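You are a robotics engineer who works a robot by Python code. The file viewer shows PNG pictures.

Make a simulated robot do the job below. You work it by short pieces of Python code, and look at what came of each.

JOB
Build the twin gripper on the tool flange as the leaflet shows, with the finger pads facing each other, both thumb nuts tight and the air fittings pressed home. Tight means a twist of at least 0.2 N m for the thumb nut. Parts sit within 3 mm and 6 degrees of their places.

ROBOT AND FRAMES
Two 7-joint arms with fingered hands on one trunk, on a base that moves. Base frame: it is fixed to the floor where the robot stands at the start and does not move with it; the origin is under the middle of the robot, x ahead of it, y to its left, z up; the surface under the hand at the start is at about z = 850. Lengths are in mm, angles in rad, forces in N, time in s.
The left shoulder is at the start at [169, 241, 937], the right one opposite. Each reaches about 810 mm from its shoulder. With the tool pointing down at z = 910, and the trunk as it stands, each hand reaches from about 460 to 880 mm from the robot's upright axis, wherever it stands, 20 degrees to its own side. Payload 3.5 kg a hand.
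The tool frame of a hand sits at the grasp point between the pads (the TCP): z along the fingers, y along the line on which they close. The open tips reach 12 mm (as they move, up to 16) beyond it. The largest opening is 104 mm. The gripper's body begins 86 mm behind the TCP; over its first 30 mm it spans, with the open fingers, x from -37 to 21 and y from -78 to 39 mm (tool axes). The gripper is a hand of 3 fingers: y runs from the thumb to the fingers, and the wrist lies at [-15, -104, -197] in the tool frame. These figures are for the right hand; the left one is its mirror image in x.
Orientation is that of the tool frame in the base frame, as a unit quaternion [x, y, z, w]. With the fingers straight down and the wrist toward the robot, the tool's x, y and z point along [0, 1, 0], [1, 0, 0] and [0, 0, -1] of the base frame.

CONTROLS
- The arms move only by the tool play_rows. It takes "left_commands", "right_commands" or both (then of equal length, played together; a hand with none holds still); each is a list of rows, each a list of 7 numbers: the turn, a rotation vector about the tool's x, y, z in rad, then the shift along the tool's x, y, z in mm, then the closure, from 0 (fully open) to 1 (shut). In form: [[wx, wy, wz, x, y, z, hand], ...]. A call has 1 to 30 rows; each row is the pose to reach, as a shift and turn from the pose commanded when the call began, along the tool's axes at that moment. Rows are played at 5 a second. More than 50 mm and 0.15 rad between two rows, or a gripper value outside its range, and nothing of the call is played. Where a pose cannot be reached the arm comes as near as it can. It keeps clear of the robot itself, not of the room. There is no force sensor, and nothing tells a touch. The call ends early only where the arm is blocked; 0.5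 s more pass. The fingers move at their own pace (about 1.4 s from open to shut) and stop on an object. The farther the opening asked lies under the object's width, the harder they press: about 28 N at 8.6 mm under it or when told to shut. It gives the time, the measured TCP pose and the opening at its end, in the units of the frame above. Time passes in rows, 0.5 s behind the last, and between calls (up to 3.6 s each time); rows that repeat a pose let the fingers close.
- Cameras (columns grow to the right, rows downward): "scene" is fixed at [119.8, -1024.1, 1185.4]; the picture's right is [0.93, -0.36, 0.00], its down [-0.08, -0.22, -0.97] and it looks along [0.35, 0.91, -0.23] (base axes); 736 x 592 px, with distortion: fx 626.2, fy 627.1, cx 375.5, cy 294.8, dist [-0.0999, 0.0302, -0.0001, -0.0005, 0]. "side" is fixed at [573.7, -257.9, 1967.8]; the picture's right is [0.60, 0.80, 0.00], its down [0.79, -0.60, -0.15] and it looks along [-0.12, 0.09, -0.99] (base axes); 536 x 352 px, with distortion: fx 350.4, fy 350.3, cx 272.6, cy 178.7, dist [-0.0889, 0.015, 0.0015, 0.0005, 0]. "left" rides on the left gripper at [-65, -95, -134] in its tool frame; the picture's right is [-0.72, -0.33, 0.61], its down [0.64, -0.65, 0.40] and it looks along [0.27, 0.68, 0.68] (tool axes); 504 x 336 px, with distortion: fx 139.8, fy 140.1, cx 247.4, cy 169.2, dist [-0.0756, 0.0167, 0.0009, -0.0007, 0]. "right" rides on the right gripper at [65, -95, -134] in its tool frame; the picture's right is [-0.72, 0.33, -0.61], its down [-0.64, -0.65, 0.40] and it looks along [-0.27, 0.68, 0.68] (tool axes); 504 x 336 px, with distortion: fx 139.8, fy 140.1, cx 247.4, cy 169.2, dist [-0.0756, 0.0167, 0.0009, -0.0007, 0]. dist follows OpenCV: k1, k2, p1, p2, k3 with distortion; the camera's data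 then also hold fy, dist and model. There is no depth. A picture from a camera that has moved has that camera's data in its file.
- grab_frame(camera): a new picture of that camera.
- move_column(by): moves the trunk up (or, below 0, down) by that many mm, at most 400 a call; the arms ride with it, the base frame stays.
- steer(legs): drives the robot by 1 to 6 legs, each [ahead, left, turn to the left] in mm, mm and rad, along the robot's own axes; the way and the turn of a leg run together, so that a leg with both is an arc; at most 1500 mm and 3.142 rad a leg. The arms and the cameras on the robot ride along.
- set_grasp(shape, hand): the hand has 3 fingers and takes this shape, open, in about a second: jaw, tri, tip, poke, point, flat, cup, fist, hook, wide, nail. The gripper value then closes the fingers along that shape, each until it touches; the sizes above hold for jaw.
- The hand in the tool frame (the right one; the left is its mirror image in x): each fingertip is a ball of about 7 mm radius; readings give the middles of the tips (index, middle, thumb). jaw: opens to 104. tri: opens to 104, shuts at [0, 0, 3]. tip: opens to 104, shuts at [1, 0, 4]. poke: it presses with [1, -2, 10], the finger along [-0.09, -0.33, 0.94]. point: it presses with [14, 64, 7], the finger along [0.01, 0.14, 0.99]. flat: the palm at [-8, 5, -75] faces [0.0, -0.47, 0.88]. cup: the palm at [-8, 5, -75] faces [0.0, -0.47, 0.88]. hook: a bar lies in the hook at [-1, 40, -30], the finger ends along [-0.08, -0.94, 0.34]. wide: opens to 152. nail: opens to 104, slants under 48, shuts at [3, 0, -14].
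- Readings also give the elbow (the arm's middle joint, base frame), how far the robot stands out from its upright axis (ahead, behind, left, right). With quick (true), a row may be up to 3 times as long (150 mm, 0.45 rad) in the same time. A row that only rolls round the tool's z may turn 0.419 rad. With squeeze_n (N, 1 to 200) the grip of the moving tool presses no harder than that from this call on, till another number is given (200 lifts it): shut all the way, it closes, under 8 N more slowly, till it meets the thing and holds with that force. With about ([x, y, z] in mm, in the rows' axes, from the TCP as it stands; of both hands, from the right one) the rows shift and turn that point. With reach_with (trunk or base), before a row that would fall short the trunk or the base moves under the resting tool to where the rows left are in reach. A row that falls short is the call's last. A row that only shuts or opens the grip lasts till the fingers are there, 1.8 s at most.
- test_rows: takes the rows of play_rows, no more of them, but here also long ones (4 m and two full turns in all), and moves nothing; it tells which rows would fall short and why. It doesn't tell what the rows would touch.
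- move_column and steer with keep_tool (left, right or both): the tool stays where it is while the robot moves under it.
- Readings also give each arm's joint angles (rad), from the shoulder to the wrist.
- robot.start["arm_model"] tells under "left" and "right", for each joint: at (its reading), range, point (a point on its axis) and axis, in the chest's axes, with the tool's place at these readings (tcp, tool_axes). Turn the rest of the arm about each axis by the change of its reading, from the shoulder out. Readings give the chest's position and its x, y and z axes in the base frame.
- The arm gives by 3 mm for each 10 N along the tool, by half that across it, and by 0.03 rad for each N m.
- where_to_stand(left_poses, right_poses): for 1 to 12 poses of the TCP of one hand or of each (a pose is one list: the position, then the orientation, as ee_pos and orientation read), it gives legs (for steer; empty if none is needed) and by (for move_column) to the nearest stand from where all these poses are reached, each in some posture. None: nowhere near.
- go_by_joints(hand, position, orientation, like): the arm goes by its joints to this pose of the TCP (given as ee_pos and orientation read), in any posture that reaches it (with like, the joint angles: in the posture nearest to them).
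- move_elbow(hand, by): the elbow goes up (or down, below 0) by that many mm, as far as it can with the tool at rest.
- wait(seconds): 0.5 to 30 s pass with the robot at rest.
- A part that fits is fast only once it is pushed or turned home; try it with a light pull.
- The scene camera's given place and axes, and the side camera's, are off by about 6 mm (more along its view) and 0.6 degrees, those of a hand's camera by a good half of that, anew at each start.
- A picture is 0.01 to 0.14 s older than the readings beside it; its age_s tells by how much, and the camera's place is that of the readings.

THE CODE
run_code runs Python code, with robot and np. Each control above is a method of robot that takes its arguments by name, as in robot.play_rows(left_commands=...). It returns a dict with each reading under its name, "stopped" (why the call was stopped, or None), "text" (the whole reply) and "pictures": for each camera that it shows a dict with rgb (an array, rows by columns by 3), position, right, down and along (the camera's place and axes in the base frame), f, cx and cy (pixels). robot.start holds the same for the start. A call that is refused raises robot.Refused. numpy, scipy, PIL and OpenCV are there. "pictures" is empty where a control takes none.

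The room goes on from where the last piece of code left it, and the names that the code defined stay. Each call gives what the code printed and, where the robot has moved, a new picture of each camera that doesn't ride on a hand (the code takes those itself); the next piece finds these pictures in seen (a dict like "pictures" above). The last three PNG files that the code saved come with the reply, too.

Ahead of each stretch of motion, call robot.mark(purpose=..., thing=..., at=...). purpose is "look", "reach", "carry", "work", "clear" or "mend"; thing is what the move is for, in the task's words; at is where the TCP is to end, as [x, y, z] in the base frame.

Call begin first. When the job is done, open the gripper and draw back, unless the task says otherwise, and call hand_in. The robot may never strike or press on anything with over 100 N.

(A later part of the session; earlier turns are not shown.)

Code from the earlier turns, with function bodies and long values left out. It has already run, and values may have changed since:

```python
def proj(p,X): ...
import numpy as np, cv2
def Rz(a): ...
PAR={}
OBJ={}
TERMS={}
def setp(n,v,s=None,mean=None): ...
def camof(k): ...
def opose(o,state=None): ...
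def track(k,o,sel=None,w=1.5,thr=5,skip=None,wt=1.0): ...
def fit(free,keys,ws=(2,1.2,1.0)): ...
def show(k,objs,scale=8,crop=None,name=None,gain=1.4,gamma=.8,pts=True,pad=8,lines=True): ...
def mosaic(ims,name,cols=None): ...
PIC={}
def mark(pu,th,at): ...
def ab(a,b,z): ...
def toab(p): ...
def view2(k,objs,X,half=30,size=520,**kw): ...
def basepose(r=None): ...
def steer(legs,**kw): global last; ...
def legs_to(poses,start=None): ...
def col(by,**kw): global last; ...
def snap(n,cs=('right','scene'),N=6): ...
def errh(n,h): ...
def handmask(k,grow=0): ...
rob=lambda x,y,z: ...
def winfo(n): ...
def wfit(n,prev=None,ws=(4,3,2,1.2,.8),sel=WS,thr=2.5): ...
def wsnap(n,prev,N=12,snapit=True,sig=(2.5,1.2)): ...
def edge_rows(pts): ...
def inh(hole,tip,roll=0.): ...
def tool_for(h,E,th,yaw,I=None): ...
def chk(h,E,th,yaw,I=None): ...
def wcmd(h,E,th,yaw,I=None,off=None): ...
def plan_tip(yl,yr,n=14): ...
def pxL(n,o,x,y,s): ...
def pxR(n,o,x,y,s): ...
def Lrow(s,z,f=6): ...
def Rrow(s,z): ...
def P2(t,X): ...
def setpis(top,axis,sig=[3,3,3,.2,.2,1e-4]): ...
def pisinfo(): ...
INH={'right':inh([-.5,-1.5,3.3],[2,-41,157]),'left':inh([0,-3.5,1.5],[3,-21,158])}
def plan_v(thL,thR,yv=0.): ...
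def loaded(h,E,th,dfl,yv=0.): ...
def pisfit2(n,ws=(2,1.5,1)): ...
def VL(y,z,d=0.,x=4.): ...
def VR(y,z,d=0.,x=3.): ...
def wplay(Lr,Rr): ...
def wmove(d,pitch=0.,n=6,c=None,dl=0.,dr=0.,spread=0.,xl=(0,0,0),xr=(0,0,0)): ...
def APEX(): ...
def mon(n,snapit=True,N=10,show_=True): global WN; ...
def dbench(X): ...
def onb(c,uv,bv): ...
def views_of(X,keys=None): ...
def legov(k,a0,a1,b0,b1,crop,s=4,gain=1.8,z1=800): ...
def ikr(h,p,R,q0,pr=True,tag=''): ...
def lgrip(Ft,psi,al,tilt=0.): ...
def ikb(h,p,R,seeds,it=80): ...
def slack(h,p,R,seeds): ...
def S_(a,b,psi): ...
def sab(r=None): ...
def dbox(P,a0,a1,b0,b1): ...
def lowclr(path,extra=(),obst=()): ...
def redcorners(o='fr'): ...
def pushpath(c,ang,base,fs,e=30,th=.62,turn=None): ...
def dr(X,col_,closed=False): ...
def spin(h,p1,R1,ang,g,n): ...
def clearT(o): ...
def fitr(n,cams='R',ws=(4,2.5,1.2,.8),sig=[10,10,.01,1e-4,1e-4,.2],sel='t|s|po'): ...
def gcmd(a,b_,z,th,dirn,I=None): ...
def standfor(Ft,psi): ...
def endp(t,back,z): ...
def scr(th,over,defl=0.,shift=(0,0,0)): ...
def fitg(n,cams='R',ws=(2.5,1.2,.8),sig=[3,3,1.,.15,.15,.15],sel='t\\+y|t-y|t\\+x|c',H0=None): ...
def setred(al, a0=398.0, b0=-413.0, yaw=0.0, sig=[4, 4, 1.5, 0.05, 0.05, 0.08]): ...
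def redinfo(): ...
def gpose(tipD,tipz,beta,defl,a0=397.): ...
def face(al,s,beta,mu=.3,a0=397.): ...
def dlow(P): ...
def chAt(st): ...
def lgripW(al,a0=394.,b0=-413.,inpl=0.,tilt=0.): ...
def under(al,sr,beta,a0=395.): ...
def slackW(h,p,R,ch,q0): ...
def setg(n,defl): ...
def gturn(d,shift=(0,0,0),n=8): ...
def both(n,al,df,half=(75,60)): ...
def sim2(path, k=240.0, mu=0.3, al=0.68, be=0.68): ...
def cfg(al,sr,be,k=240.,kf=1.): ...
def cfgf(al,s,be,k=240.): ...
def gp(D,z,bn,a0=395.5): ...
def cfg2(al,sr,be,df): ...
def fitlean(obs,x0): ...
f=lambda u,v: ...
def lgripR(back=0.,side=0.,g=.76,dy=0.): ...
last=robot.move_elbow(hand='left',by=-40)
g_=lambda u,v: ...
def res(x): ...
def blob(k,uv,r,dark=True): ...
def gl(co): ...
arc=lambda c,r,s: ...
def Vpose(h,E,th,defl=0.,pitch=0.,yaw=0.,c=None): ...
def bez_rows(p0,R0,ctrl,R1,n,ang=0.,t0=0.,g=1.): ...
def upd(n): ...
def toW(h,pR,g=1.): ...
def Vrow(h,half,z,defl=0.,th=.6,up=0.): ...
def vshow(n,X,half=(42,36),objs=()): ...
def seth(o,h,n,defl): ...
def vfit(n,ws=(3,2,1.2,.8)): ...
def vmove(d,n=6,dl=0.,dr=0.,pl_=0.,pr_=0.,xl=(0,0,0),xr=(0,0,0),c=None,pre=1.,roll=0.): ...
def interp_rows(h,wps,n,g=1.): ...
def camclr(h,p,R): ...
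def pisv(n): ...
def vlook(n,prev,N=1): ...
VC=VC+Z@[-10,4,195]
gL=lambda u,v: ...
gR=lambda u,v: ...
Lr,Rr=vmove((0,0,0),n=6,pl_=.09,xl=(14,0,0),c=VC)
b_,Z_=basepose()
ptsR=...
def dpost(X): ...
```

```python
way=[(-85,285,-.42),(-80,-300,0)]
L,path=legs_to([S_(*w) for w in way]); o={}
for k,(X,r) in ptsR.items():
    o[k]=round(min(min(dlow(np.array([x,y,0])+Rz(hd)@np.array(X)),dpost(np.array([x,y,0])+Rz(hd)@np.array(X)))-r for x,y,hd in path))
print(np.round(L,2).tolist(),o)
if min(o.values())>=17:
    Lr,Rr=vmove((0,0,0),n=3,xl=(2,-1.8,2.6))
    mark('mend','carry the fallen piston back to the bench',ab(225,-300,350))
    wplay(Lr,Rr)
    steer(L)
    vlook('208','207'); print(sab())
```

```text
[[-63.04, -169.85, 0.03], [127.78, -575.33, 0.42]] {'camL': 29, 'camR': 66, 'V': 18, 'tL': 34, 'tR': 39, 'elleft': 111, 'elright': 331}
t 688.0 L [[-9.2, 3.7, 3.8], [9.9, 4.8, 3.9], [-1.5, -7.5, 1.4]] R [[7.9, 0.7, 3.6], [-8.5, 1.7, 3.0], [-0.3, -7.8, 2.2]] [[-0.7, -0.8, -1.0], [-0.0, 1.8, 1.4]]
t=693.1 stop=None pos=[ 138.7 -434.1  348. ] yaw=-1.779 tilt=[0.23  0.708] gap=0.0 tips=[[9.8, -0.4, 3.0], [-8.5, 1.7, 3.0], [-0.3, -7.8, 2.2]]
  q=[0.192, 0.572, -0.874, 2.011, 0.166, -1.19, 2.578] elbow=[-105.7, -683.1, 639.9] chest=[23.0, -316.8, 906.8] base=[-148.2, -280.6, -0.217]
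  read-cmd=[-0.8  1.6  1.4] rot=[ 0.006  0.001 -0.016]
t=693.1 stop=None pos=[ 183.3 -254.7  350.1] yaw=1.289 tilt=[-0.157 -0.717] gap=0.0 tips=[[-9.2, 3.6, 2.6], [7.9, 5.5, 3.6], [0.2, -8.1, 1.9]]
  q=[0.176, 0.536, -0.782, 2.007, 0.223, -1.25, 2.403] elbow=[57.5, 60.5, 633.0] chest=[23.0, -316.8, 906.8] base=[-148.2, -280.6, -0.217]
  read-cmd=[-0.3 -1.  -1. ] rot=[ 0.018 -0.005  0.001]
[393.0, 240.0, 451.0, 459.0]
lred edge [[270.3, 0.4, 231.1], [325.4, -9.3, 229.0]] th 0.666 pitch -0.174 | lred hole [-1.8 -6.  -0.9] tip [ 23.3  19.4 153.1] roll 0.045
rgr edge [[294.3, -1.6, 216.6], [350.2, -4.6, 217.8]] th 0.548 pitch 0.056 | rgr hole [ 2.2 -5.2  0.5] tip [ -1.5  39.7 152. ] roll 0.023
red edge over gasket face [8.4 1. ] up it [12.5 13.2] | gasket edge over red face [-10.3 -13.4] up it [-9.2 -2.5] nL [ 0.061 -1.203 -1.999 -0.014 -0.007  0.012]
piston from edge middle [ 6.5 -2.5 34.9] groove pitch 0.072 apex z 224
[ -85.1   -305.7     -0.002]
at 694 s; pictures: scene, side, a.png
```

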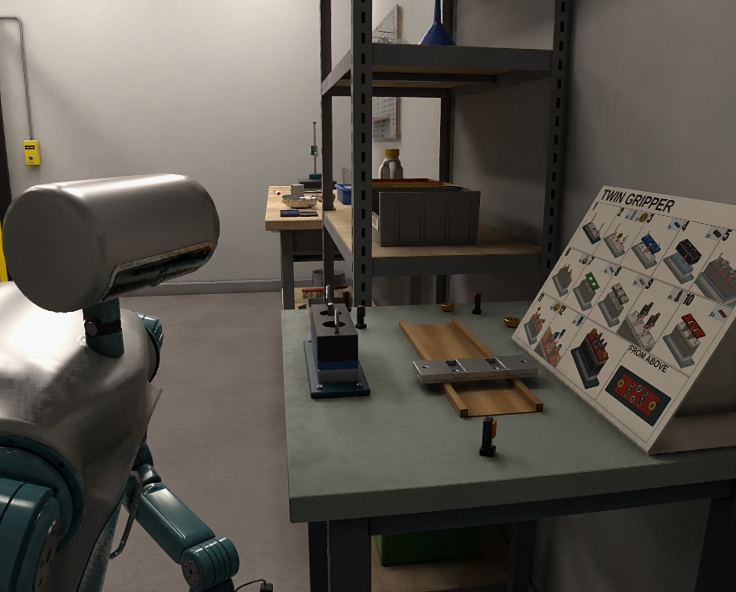

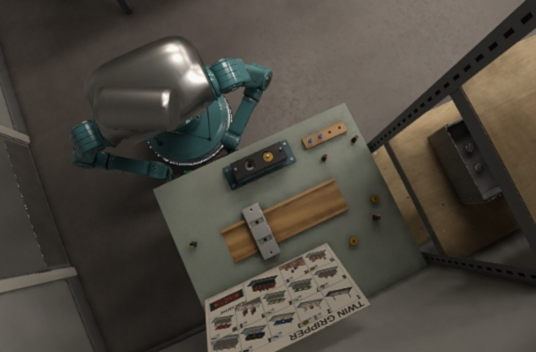

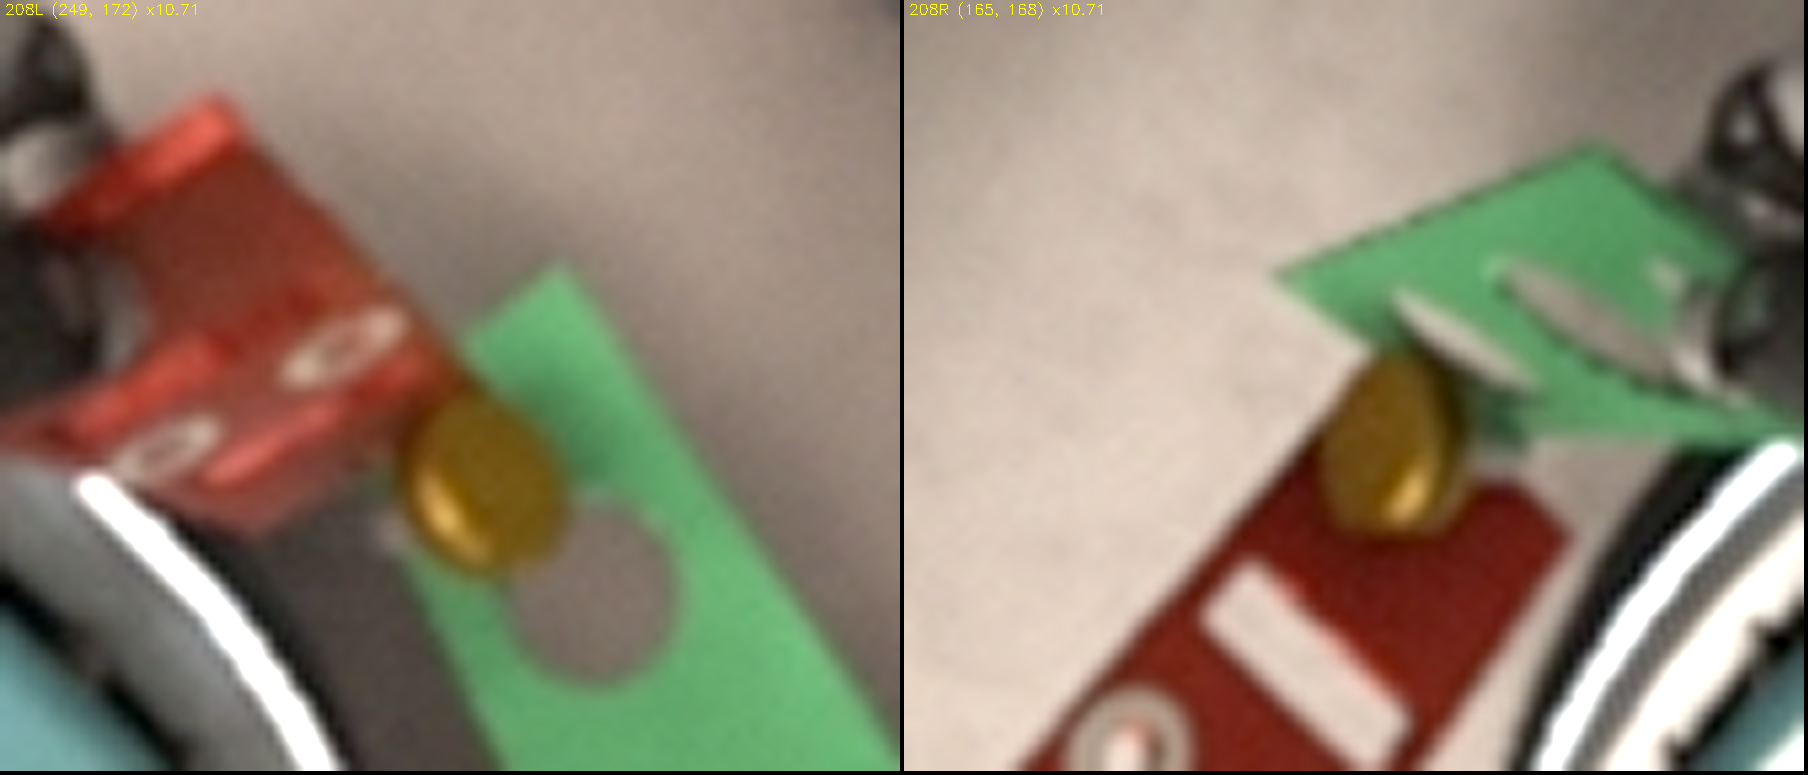

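```python
mark('mend','carry the fallen piston back to the bench',ab(225,-300,1030))
col(400)
vlook('209','208')
```

```text
dz 400.0 [-400.0, 354.0]
t=699.7 stop=None pos=[ 137.3 -434.9  747.2] yaw=-1.773 tilt=[0.23  0.704] gap=0.0 tips=[[8.1, 1.7, 4.0], [-7.9, 2.7, 3.6], [0.5, -5.6, 1.7]]
  q=[-0.096, 0.113, -0.367, 1.693, 0.197, -1.379, 1.972] elbow=[-181.0, -542.8, 1003.3] chest=[-123.9, -284.4, 1306.8] base=[-148.2, -280.7, -0.217]
  read-cmd=[-0.8  1.6  1.3] rot=[ 0.006  0.001 -0.016]
t=699.7 stop=None pos=[ 184.8 -253.7  748.2] yaw=1.290 tilt=[-0.159 -0.716] gap=0.5 tips=[[-9.2, 3.6, 2.6], [8.8, 4.1, 2.8], [-0.6, -7.6, 1.0]]
  q=[-0.051, 0.105, -0.339, 1.658, 0.22, -1.435, 1.869] elbow=[-52.9, -33.0, 1002.0] chest=[-123.9, -284.4, 1306.8] base=[-148.2, -280.7, -0.217]
  read-cmd=[-0.3 -1.  -1. ] rot=[ 0.018 -0.005  0.001]
[393.0, 240.0, 322.0, 325.0]
lred edge [[269.5, 0.1, 631.3], [324.7, -9.2, 628.8]] th 0.664 pitch -0.176 | lred hole [-2.1 -7.1 -0.8] tip [ 21.8  18.5 153.2] roll 0.041
rgr edge [[297.8, -2.4, 614.7], [353.6, -3.9, 618.9]] th 0.563 pitch 0.092 | rgr hole [ 1.8 -3.7  0. ] tip [  2.7  38.1 152.4] roll -0.029
red edge over gasket face [11.5  1.3] up it [14.8 13.4] | gasket edge over red face [-11.3 -13.3] up it [-10.6  -0.5] nL [-2.351 -0.372 -1.161 -0.011  0.001  0.008]
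piston from edge middle [ 3.8 -3.9 35.1] groove pitch 0.107 apex z 623
at 700 s; pictures: scene, side, a.png
```

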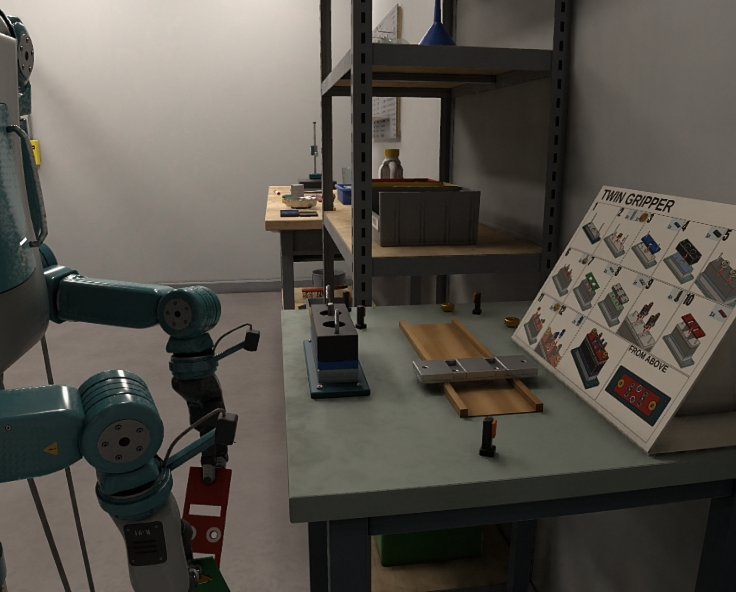

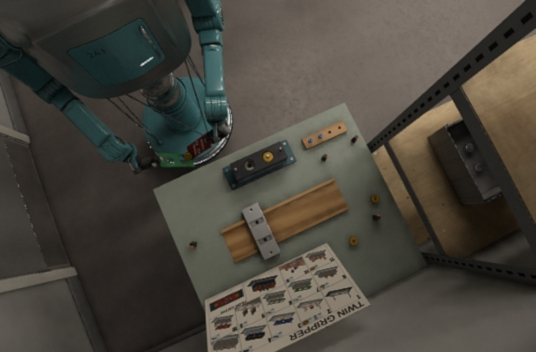

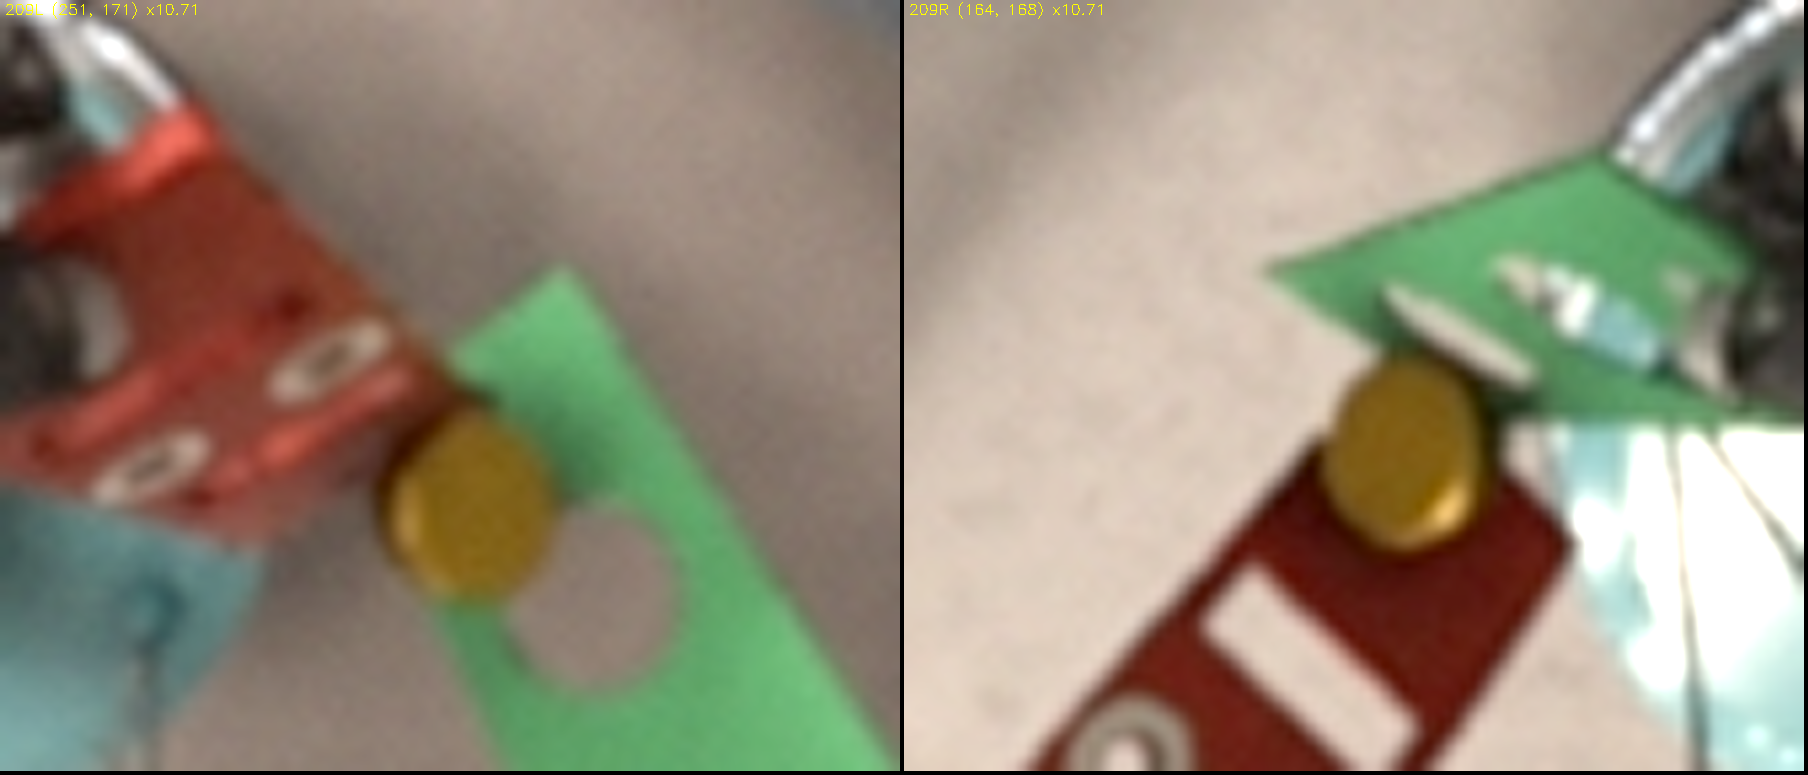

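```python
mark('mend','carry the fallen piston back to the bench',ab(470,-295,1000))
col(254)
steer([[145,10,0]])
Lr,Rr=vmove((95,0,0),n=7,c=rob(310,-2,877))
wplay(Lr,Rr)
vlook('210','209'); print(sab())
```

```text
dz 252.20000000000005 [-654.0, 100.0]
t=703.3 stop=None pos=[ 137.9 -433.5 1001.2] yaw=-1.770 tilt=[0.234 0.702] gap=0.0 tips=[[8.8, -0.2, 2.9], [-9.9, 2.0, 2.3], [-2.0, -6.7, 2.0]]
  q=[-0.023, 0.241, -0.529, 1.63, 0.321, -1.337, 2.124] elbow=[-170.9, -581.7, 1260.6] chest=[-144.2, -280.9, 1559.0] base=[-148.2, -280.6, -0.217]
  read-cmd=[-0.8  1.6  1.3] rot=[ 0.006  0.001 -0.016]
t=703.3 stop=None pos=[ 184.1 -254.5 1003.4] yaw=1.290 tilt=[-0.159 -0.716] gap=0.2 tips=[[-5.6, 5.6, 4.1], [10.6, 2.9, 2.3], [-2.1, -7.2, 1.7]]
  q=[0.019, 0.23, -0.503, 1.592, 0.356, -1.391, 2.014] elbow=[-32.7, -4.7, 1261.3] chest=[-144.2, -280.9, 1559.0] base=[-148.2, -280.6, -0.217]
  read-cmd=[-0.3 -1.  -1. ] rot=[ 0.018 -0.005  0.001]
[393.0, 240.0, 364.0, 367.0]
t=705.6 stop=None pos=[ 283.1 -457.1 1003.1] yaw=-1.775 tilt=[0.231 0.705] gap=0.0 tips=[[7.9, 0.6, 3.6], [-9.1, 1.6, 3.3], [-0.5, -7.9, 1.7]]
  q=[-0.023, 0.241, -0.527, 1.63, 0.328, -1.34, 2.122] elbow=[-27.0, -602.1, 1263.1] chest=[-0.1, -301.6, 1558.4] base=[-0.1, -304.8, -0.215]
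  read-cmd=[-0.8  1.6  1.4] rot=[ 0.006  0.001 -0.016]
t=705.6 stop=None pos=[ 329. -276. 1004.] yaw=1.290 tilt=[-0.159 -0.716] gap=0.2 tips=[[-6.2, 4.9, 4.5], [5.7, 5.2, 4.3], [-2.1, -7.2, 1.7]]
  q=[0.021, 0.23, -0.503, 1.592, 0.358, -1.393, 2.014] elbow=[116.3, -25.7, 1261.2] chest=[-0.1, -301.6, 1558.4] base=[-0.1, -304.8, -0.215]
  read-cmd=[-0.3 -1.  -1. ] rot=[ 0.018 -0.005  0.001]
[393.0, 240.0, 364.0, 367.0]
t 708.0 L [[-7.3, 4.8, 3.4], [7.1, 4.4, 4.5], [-1.2, -7.0, 0.2]] R [[8.9, 1.6, 4.0], [-9.2, 2.4, 2.9], [0.7, -5.9, 1.9]] [[0.4, -1.0, -0.1], [-0.9, 1.0, 0.3]]
lred edge [[355.3, 0.6, 889.4], [410.4, -7.6, 883.6]] th 0.679 pitch -0.221 | lred hole [-1.7 -5.3 -0.4] tip [ 26.6  17.1 153.4] roll -0.016
rgr edge [[388.4, -1.2, 870.8], [444.1, -1.2, 876.2]] th 0.580 pitch 0.098 | rgr hole [-0.5 -3.7 -0.5] tip [  1.3  35.9 152.4] roll -0.065
red edge over gasket face [13.3  0.5] up it [17.3 12.3] | gasket edge over red face [-12.  -11.1] up it [-9.6  4.1] nL [-1.708 -1.03  -0.724 -0.006  0.002  0.006]
piston from edge middle [ 3.4 -2.8 34.4] groove pitch 0.083 apex z 880
[  65.    -297.8     -0.002]
at 708 s; pictures: scene, side, a.png
```

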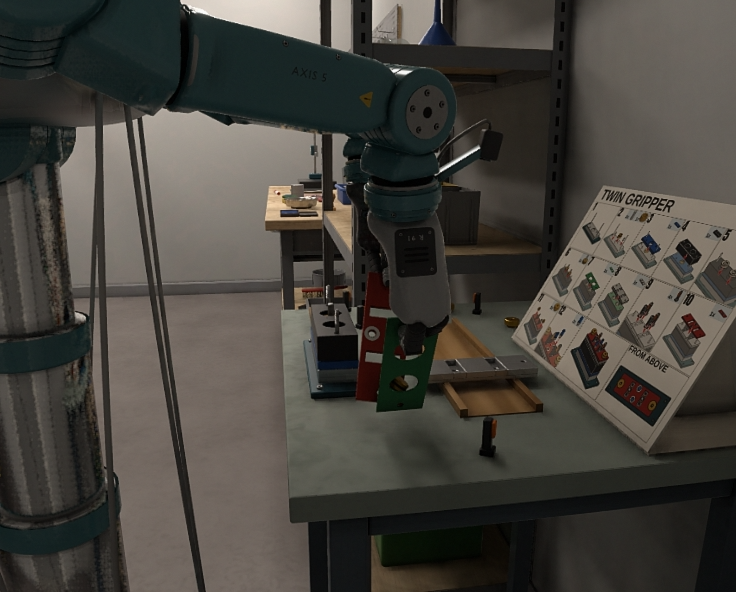

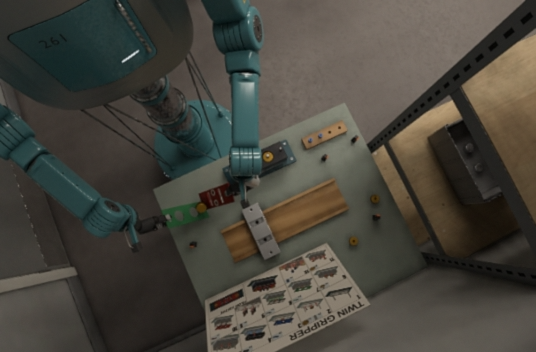

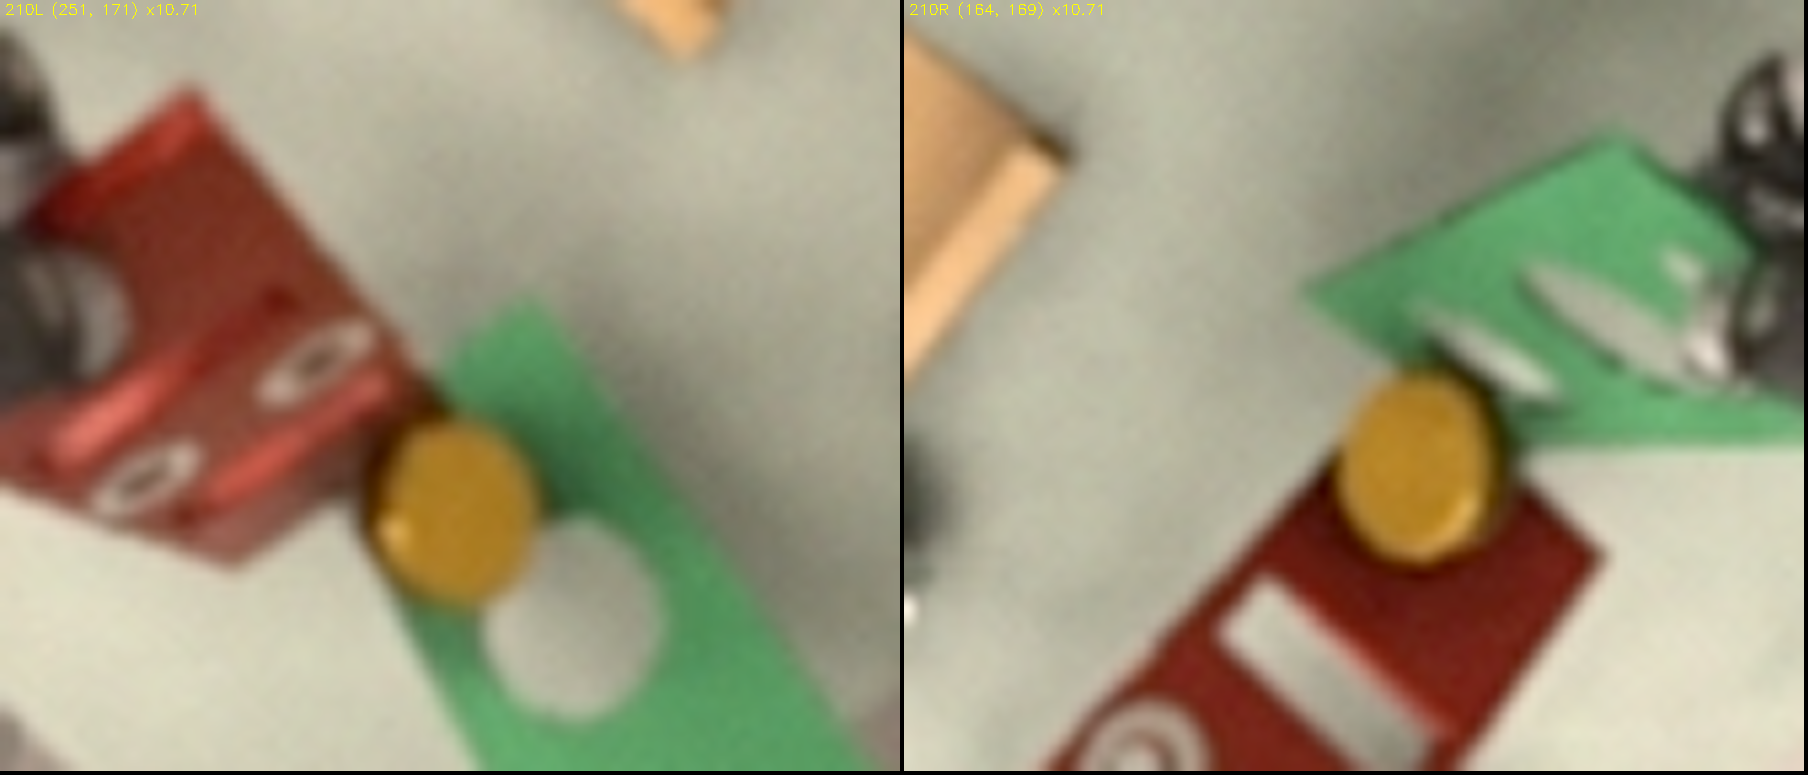

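```python
Lr,Rr=vmove((0,0,-18),n=4,c=rob(405,-2,877),pr_=-.05,xr=(-5,0,0))
wplay(Lr,Rr)
vlook('211','210')
```

```text
t 709.4 L [[-4.0, 6.0, 4.4], [8.7, 4.8, 3.1], [1.2, -7.6, 0.4]] R [[8.3, 1.8, 4.1], [-8.7, 1.2, 2.9], [1.0, -6.1, 2.4]] [[1.1, 0.3, 0.6], [-0.6, 0.1, 0.5]]
lred edge [[359.7, 1.5, 869.6], [415.1, -5.1, 864.9]] th 0.658 pitch -0.175 | lred hole [-0.2 -6.1 -0.8] tip [ 23.2  18.8 153.5] roll -0.027
rgr edge [[384.6, 0.1, 854.9], [440.5, 1.0, 858.3]] th 0.587 pitch 0.050 | rgr hole [ 0.9 -4.9 -0.6] tip [  2.1  32.9 152.8] roll -0.083
red edge over gasket face [10.5 -0.3] up it [12.5  9.9] | gasket edge over red face [ -9. -10.] up it [-8.9  2.1] nL [-1.241 -1.963 -1.474 -0.002 -0.003  0.001]
piston from edge middle [ 6.7 -3.1 33.2] groove pitch 0.076 apex z 862
at 710 s; pictures: scene, side, a.png
```

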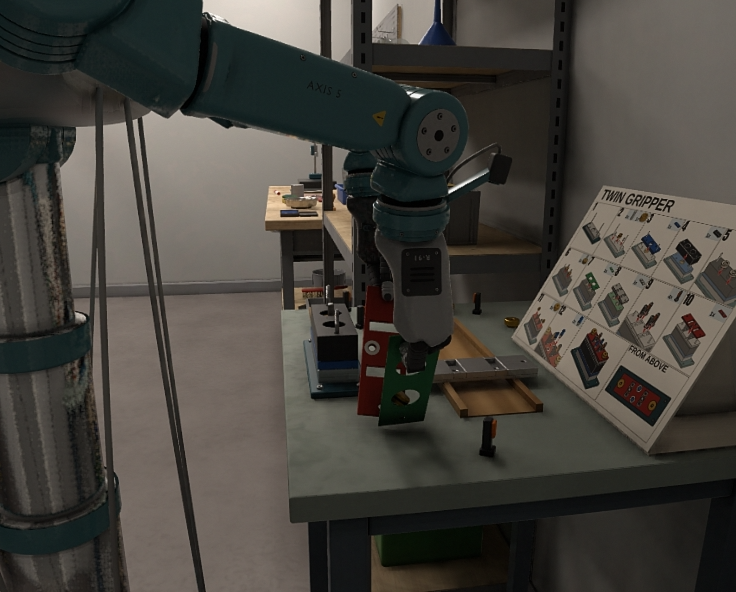

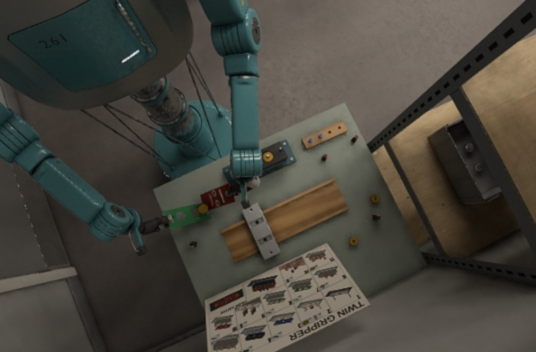

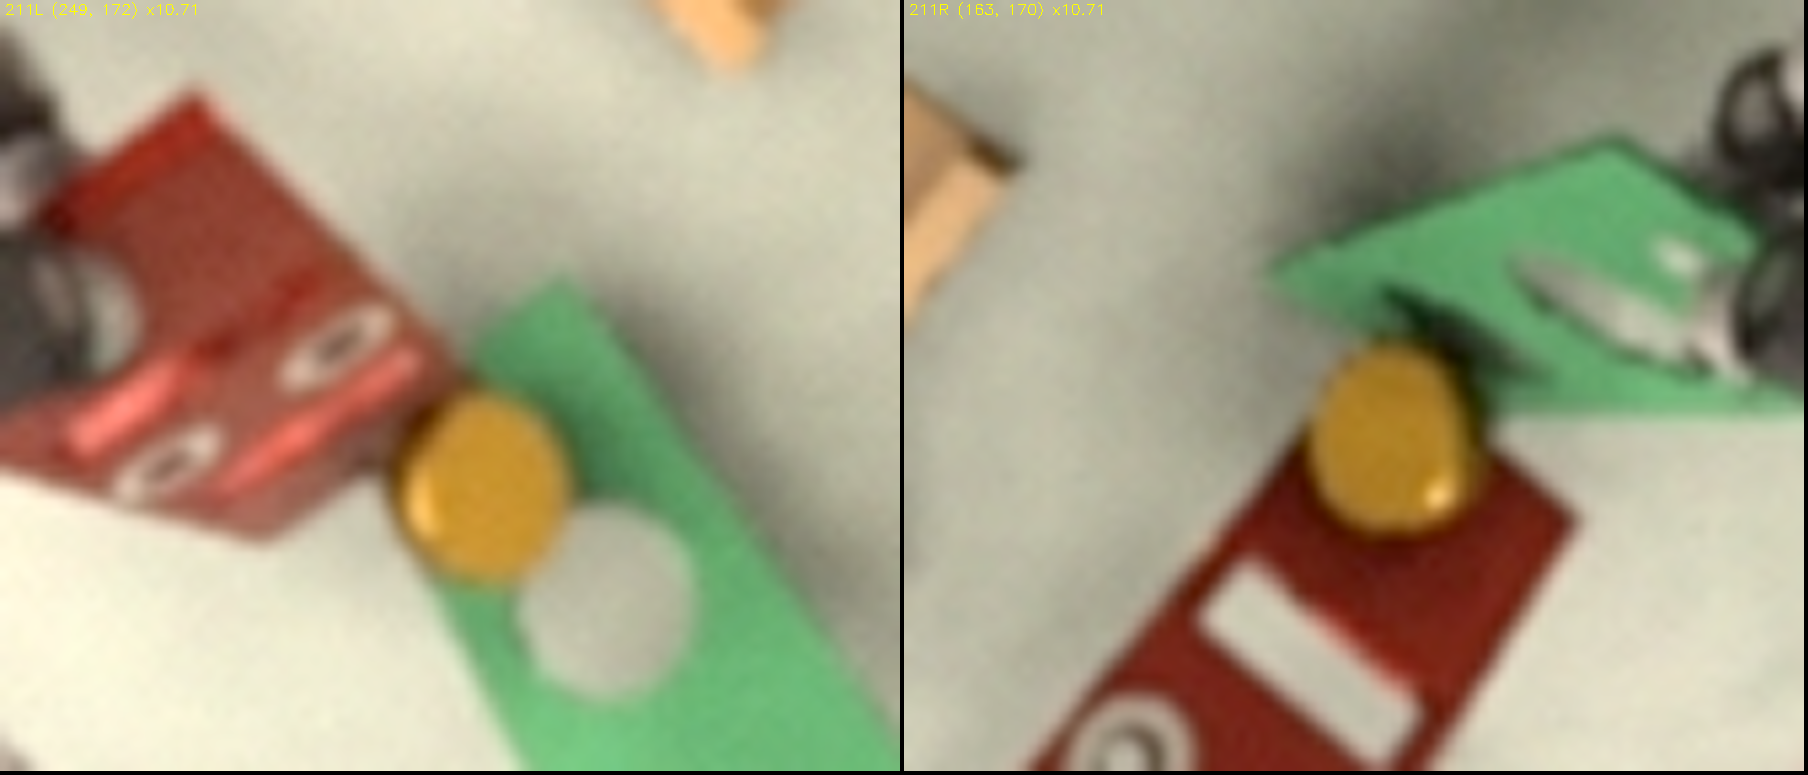

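```python
snap('212',('right','left','scene'),N=3); PAR['n:212:left'][:]=PAR['n:211:left']; vfit('212',ws=(2,1.2,1.))
pg,Rg=opose('rgr','212'); X=pg+60*Rg[:,0]
mosaic([view2('212S',['rgr','lred'],X,half=(60,55),size=900,lines=False,pts=False),view2('212S',[],X,half=(60,55),size=900,lines=False)],'a.png')
mosaic([show('212L',[],1.8),show('212R',[],1.8)],'b.png')
for k in ('RB','RBG','LB','RG','RG2','RC','GF'): print(k,globals()[k])
print({o:(OBJ[o].get('kind',None),OBJ[o].get('held')) for o in OBJ})
print({h:(INH[h][0]+85*INH[h][1][:,0]).round(1) for h in INH})
```

```text
lred edge [[359.7, 1.8, 869.4], [415.0, -5.0, 864.7]] th 0.654 pitch -0.176 | lred hole [-0.2 -6.1 -0.7] tip [ 23.4  18.9 153.5] roll -0.025
rgr edge [[384.9, 0.1, 854.6], [440.8, 1.0, 858.0]] th 0.582 pitch 0.050 | rgr hole [ 1.1 -5.5 -0.2] tip [  2.4  33.1 153.1] roll -0.082
red edge over gasket face [10.6 -0.1] up it [12.5 10. ] | gasket edge over red face [ -8.9 -10. ] up it [-9.1  1.9] nL [-1.213 -2.264 -1.165  0.002 -0.004  0.001]
Traceback (most recent call last):
  File "code485", line 4, in <module>
    mosaic([show('212L',[],1.8),show('212R',[],1.8)],'b.png')
            ~~~~^^^^^^^^^^^^^^^
  File "code12", line 157, in show
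    A=np.concatenate(L); Hh,Ww=cam['f32'].shape[:2]; crop=(max(0,int(A[:,0].min()-pad)),max(0,int(A[:,1].min()-pad)),min(Ww,int(A[:,0].max()+pad)),min(Hh,int(A[:,1].max()+pad)))
ValueError: need at least one array to concatenate
at 710 s; pictures: a.png
```

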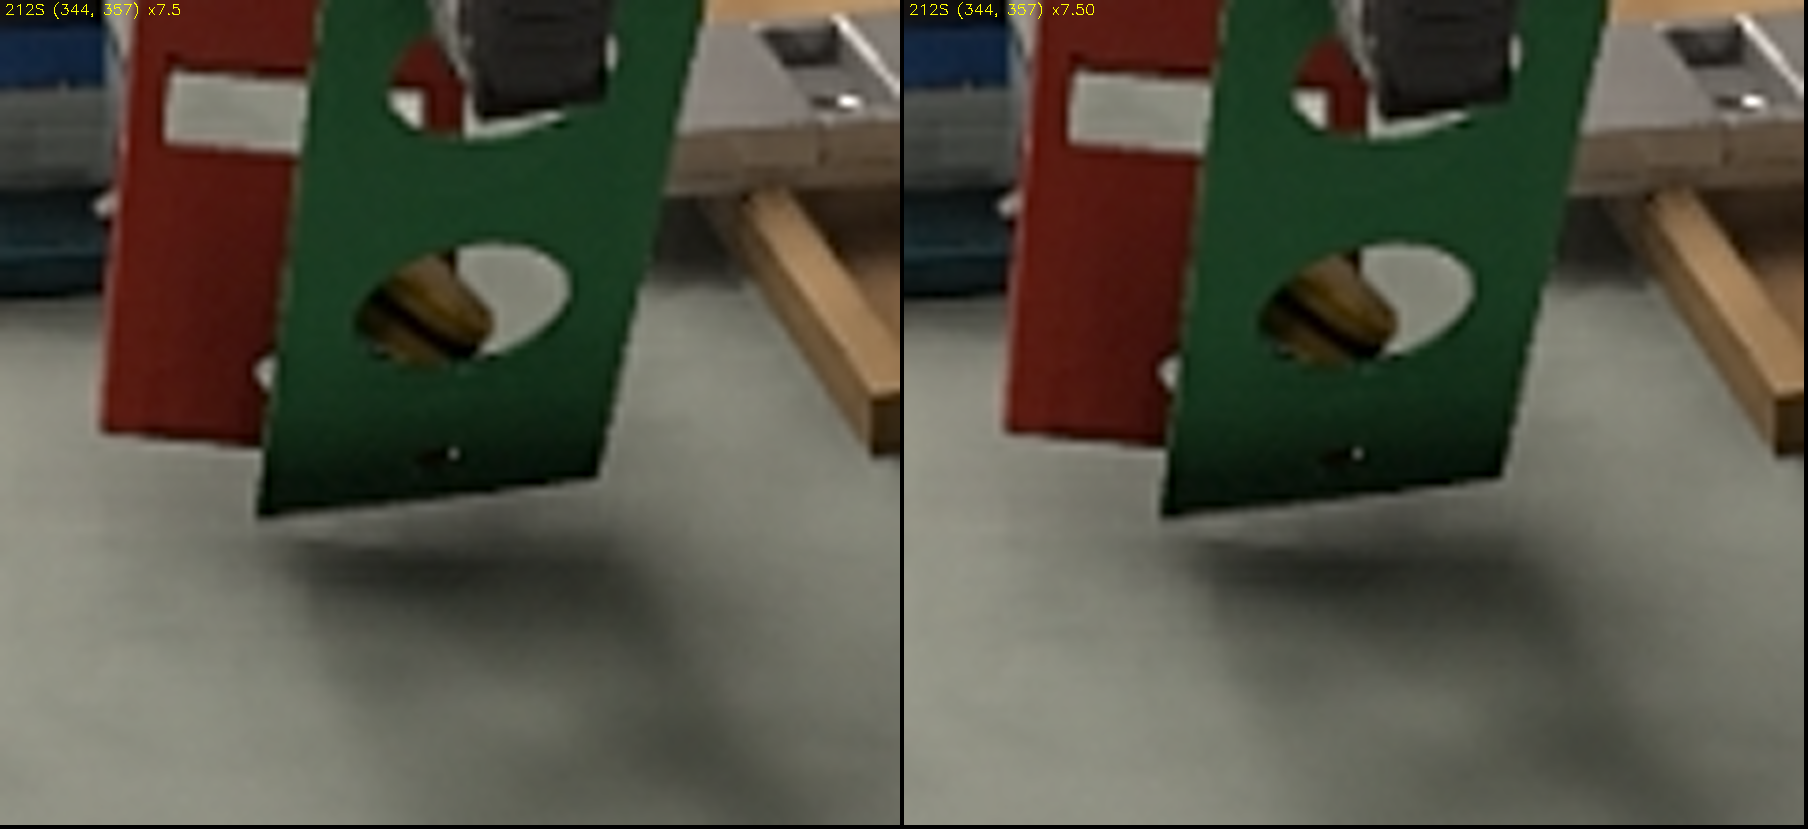

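```python
for k in ('RB','RBG','LB','RG','RG2','RC','GF'): print(k,globals()[k])
print({o:(OBJ[o].get('kind',None),OBJ[o].get('held')) for o in OBJ})
print({h:(INH[h][0]+85*INH[h][1][:,0]).round(1) for h in INH})
pg,Rg=opose('rgr','212'); pr_2,Rr_2=opose('lred','212')
for s in (1,-1):
    Xc=pg+Rg@[85,28*s,-2]; print('gasket',toab(Xc).round(1),proj(camof('212S'),Xc).round(2))
    Xc=pr_2+Rr_2@[85,28*s,-5.3]; print('red',toab(Xc).round(1),proj(camof('212S'),Xc).round(2))
print('seen', np.array([344,357])+(np.array([[257,519],[599,477],[101,433]])+.5)/7.5-.5)
```

```text
RB {'black': {'sel': 't|c\\+'}, 'flange': {'sel': 'Bt|Bb'}, 'green': {'sel': 't|c|h'}, 'holder': {'sel': 't'}}
RBG {'black': {'sel': 't-x|t\\+x|t-y|v'}, 'flange': {'sel': 'Bt|Bb|s.s'}, 'holder': {'sel': 't'}, 'red': {'sel': 't-x|t-y'}}
LB {'black': {'sel': 't|c\\+'}, 'flange': {'sel': 'Bt'}, 'green': {'sel': 't|c'}, 'holder': {'sel': 't'}, 'grey': {'sel': 't'}, 'red': {'sel': 't'}}
RG {'black': {'sel': 't\\+x|t-y|t\\+y|c'}, 'flange': {'sel': 'Bt'}, 'green': {'sel': 't|c|h'}, 'grey': {'sel': 't|h|s'}, 'holder': {'sel': 't'}}
RG2 {'black': {'sel': 't\\+x|t-y|t\\+y|c'}, 'flange': {'sel': 'Bt'}, 'grey': {'sel': 't|h|s'}, 'holder': {'sel': 't'}}
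RC {'red': {'sel': 't|h|po|sA|sB'}, 'grey': {'sel': 't|h'}, 'green': {'sel': 't-y|t\\+x|h'}}
GF {'green': {'sel': 't|c|h'}, 'grey': {'sel': 't\\+y|t-x'}, 'flange': {'sel': 'Bt'}, 'nutL': {'sel': 'ot|os'}, 'wrF': {'sel': 'ot|in'}}
{'blue': ('blue', None), 'black': ('black', None), 'green': ('green', None), 'grey': ('grey', None), 'red': ('red', None), 'flange': ('flange', None), 'wrR': ('wring', None), 'wrF': ('wring', None), 'cring': ('cring', None), 'nutR': ('nut', None), 'nutL': ('nut', None), 'pisR': ('piston', None), 'pisF': ('piston', None), 'pinL': ('pin', None), 'pinR': ('pin', None), 'fitR': ('fit', None), 'fitL': ('fit', None), 'f1': ('finger', None), 'f2': ('finger', None), 'f3': ('finger', None), 'f4': ('finger', None), 'holder': ('holder', None), 'hp': ('pin', 'right'), 'hred': ('red', 'right'), 'hgr': ('green', 'right'), 'tmp': ('green', None), 'lgr': ('green', 'left'), 'rred': ('red', 'right'), 'lp': ('pin', None), 'hc': ('cring', 'left'), 'hk': ('black', 'right'), 'hb': ('blue', 'left'), 'hw': ('wring', 'right'), 'hq': ('piston', 'right'), 'gtmp': ('green', None), 'lred': ('red', 'left'), 'rgr': ('green', 'right'), 'fp': ('piston', None), 'fr': ('red', None)}
{'right': array([-17.7, -32.6, 154.6]), 'left': array([ -3.2, -21.9, 157.9])}
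gasket [ 450.  -300.   853.5] [[380.04 427.71]]
red [ 480.3 -299.3  861.5] [[404.93 419.71]]
gasket [ 505.9 -299.2  856.9] [[425.58 421.82]]
red [ 424.9 -292.4  866.2] [[358.4  416.61]]
seen [[377.833 425.767]
 [423.433 420.167]
 [357.033 414.3  ]]
at 710 s; pictures: none, as the robot has not moved
```

```python
mosaic([show('212L',['black','flange','grey','f4','lred','rgr'],1.9,crop=(0,0,504,336),pts=False),show('212R',['black','flange','grey','f4','lred','rgr'],1.9,crop=(0,0,504,336),pts=False)],'b.png')
```

```text
at 710 s; pictures: b.png
```

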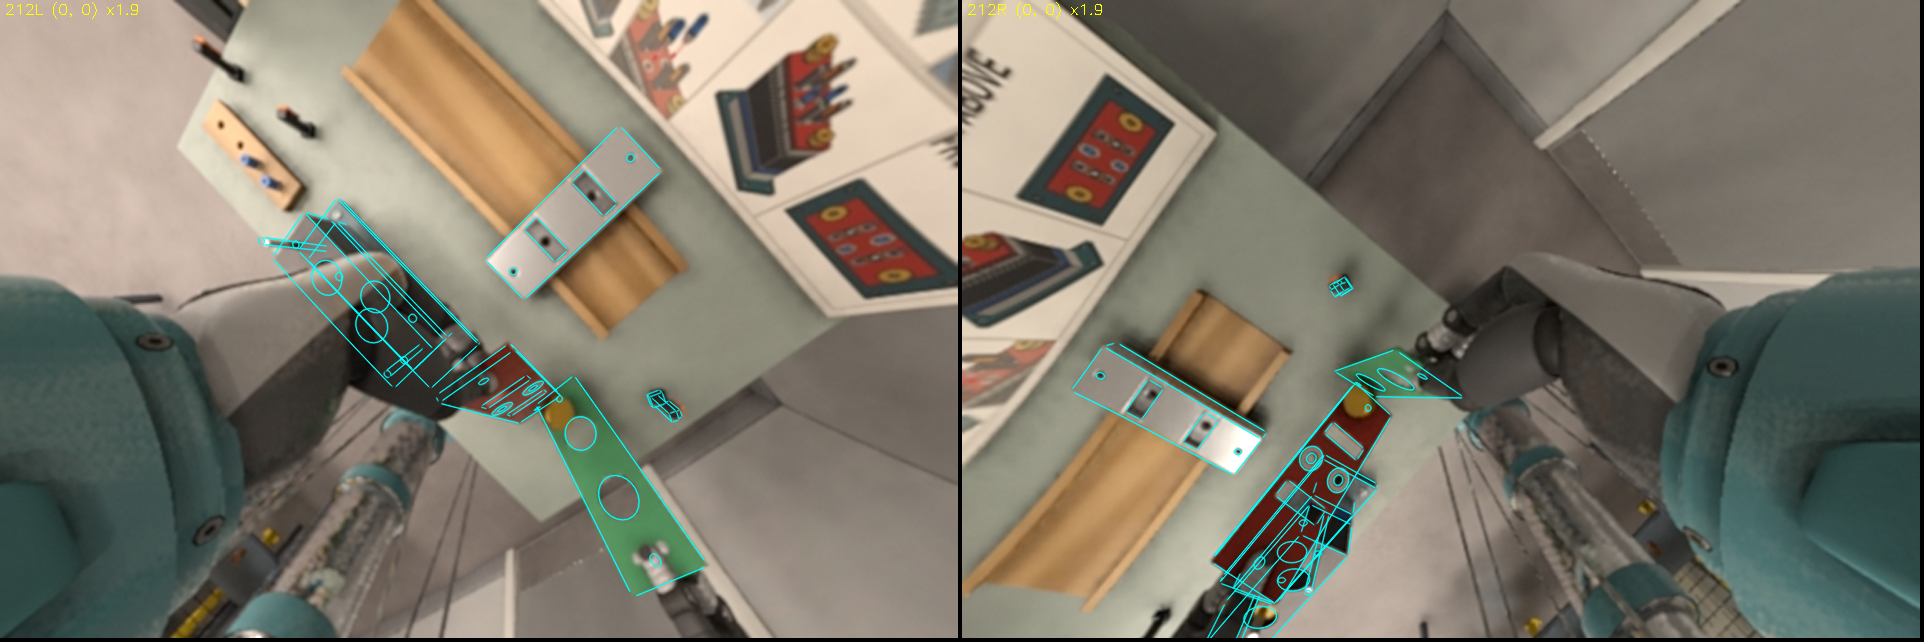

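```python
def vfitB(n,ws=(2.5,1.5,1.),scene=True,extra=()):
    for h in ('left','right'): setp('n:%s:%s'%(n,h),PAR['n:%s:%s'%(n,h)],[3,3,3,.005,.005,.005])
    handmask(n+'L'); handmask(n+'R'); keys=[]
    for o in ('lred','rgr'):
        for k in [k for k in TERMS if k[1]==o]: del TERMS[k]
        setp('o:'+o,PAR['o:'+o],[4,4,.7,.15,.15,.15])
    sel={('L','rgr'):'t\\+y|t-y|c',('R','rgr'):'t\\+y|t-y|c',('L','lred'):'t\\+y|t-y|po',('R','lred'):'t\\+y|t-y|po|sA|sB',('L','grey'):'t|h',('R','grey'):'t|h'}
    if scene: sel[('S','rgr')]='b|c|t\\+y|t-y'
    for (c,o),s in sel.items(): track(n+c,o,w=ws[0],sel=s,thr=2.5); keys.append((n+c,o))
    fit(['n:%s:left'%n,'n:%s:right'%n,'o:lred','o:rgr'],keys,ws=ws); winfo(n); print('nR',PAR['n:%s:right'%n].round(3),'errs',errh(n,'left').round(1),errh(n,'right').round(1))
vfitB('212',ws=(3,2,1.5,1))
pg,Rg=opose('rgr','212'); X=pg+60*Rg[:,0]
mosaic([view2('212S',['rgr','lred'],X,half=(50,50),size=600,pts=False),view2('212L',['rgr','lred'],X,half=(50,50),size=600,pts=False),view2('212R',['rgr','lred'],X,half=(50,50),size=600,pts=False)],'a.png')
pisv('212')
```

```text
lred edge [[358.9, 2.9, 870.8], [414.3, -3.8, 865.7]] th 0.654 pitch -0.183 | lred hole [ 0.1 -5.6 -0.2] tip [ 23.1  18.8 154.2] roll -0.028
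rgr edge [[383.1, 1.7, 855.8], [439.0, 2.4, 858.4]] th 0.590 pitch 0.039 | rgr hole [ 1.2 -4.5  0.1] tip [  1.3  33.1 153.6] roll -0.075
red edge over gasket face [10.2 -0.2] up it [12.6 10.2] | gasket edge over red face [ -9.2 -10.2] up it [-9.   1.6] nL [-0.592 -1.271  0.557  0.008  0.003 -0.003]
nR [-0.166  0.852  1.061  0.003  0.004 -0.003] errs [-0.4 -1.3  1.1] [-1.5  0.9  1.5]
piston from edge middle [ 7.2 -3.4 32.9] groove pitch 0.063 apex z 863
at 710 s; pictures: a.png
```

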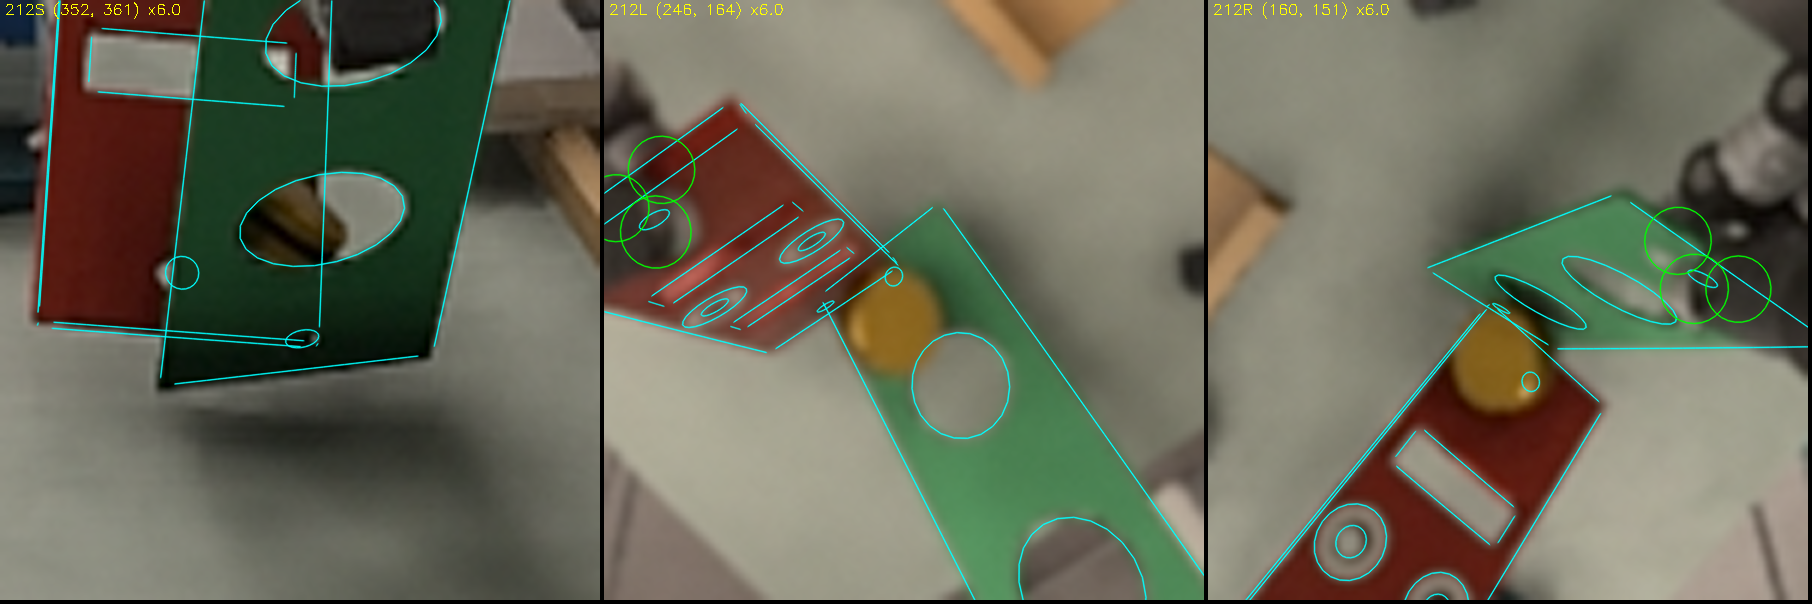

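```python
VCb=rob(405,0,860)
Lr,Rr=vmove((0,0,-2.5),n=7,dl=-.17,dr=-.22,c=VCb,xl=(0,0,-1))
mark('mend','set the piston down on the bench',Lr[-1][0])
wplay(Lr,Rr)
def vlookB(n,prev,ws=(3,2,1.5,1),N=2,half=50):
    snap(n,('right','left','scene'),N=N)
    for h in ('left','right'): PAR['n:%s:%s'%(n,h)][:]=PAR['n:%s:%s'%(prev,h)]
    vfitB(n,ws=ws); pg,Rg=opose('rgr',n); X=pg+60*Rg[:,0]
    mosaic([view2(n+c,['rgr','lred'],X,half=(half,half),size=600,pts=False,lines=False) for c in 'SLR']+[view2(n+c,['rgr','lred'],X,half=(half,half),size=600,pts=False) for c in 'SLR'],'a.png',3)
vlookB('213','212',ws=(6,4,3,2,1.5,1))
```

```text
t 711.7 L [[-5.3, 5.0, 2.9], [9.7, 4.6, 3.6], [2.3, -7.2, 0.7]] R [[10.5, 1.3, 3.5], [-9.7, 2.1, 3.5], [0.2, -3.7, 1.0]] [[1.3, -1.2, -0.6], [-0.5, 1.2, -0.4]]
lred edge [[358.7, 16.2, 855.1], [414.2, 12.9, 848.1]] th 0.558 pitch -0.162 | lred hole [ 2.3 -0.6 -0.7] tip [ 25.2  10.5 155.3] roll -0.067
rgr edge [[373.8, -29.3, 836.1], [429.7, -26.2, 834.8]] th 0.336 pitch -0.043 | rgr hole [  2.3 -10.1   1.9] tip [ -7.3  35.1 153. ] roll -0.070
red edge over gasket face [49.9 41.9] up it [ 2.3 -1. ] | gasket edge over red face [28.9 26.4] up it [-37.8 -29.5] nL [-1.052 -1.767  0.56   0.017 -0.004 -0.   ]
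nR [ 0.028  0.235 -1.326  0.01  -0.002 -0.003] errs [-0.2 -2.7 -0.5] [-0.7  1.2 -1.6]
at 712 s; pictures: scene, side, a.png
```

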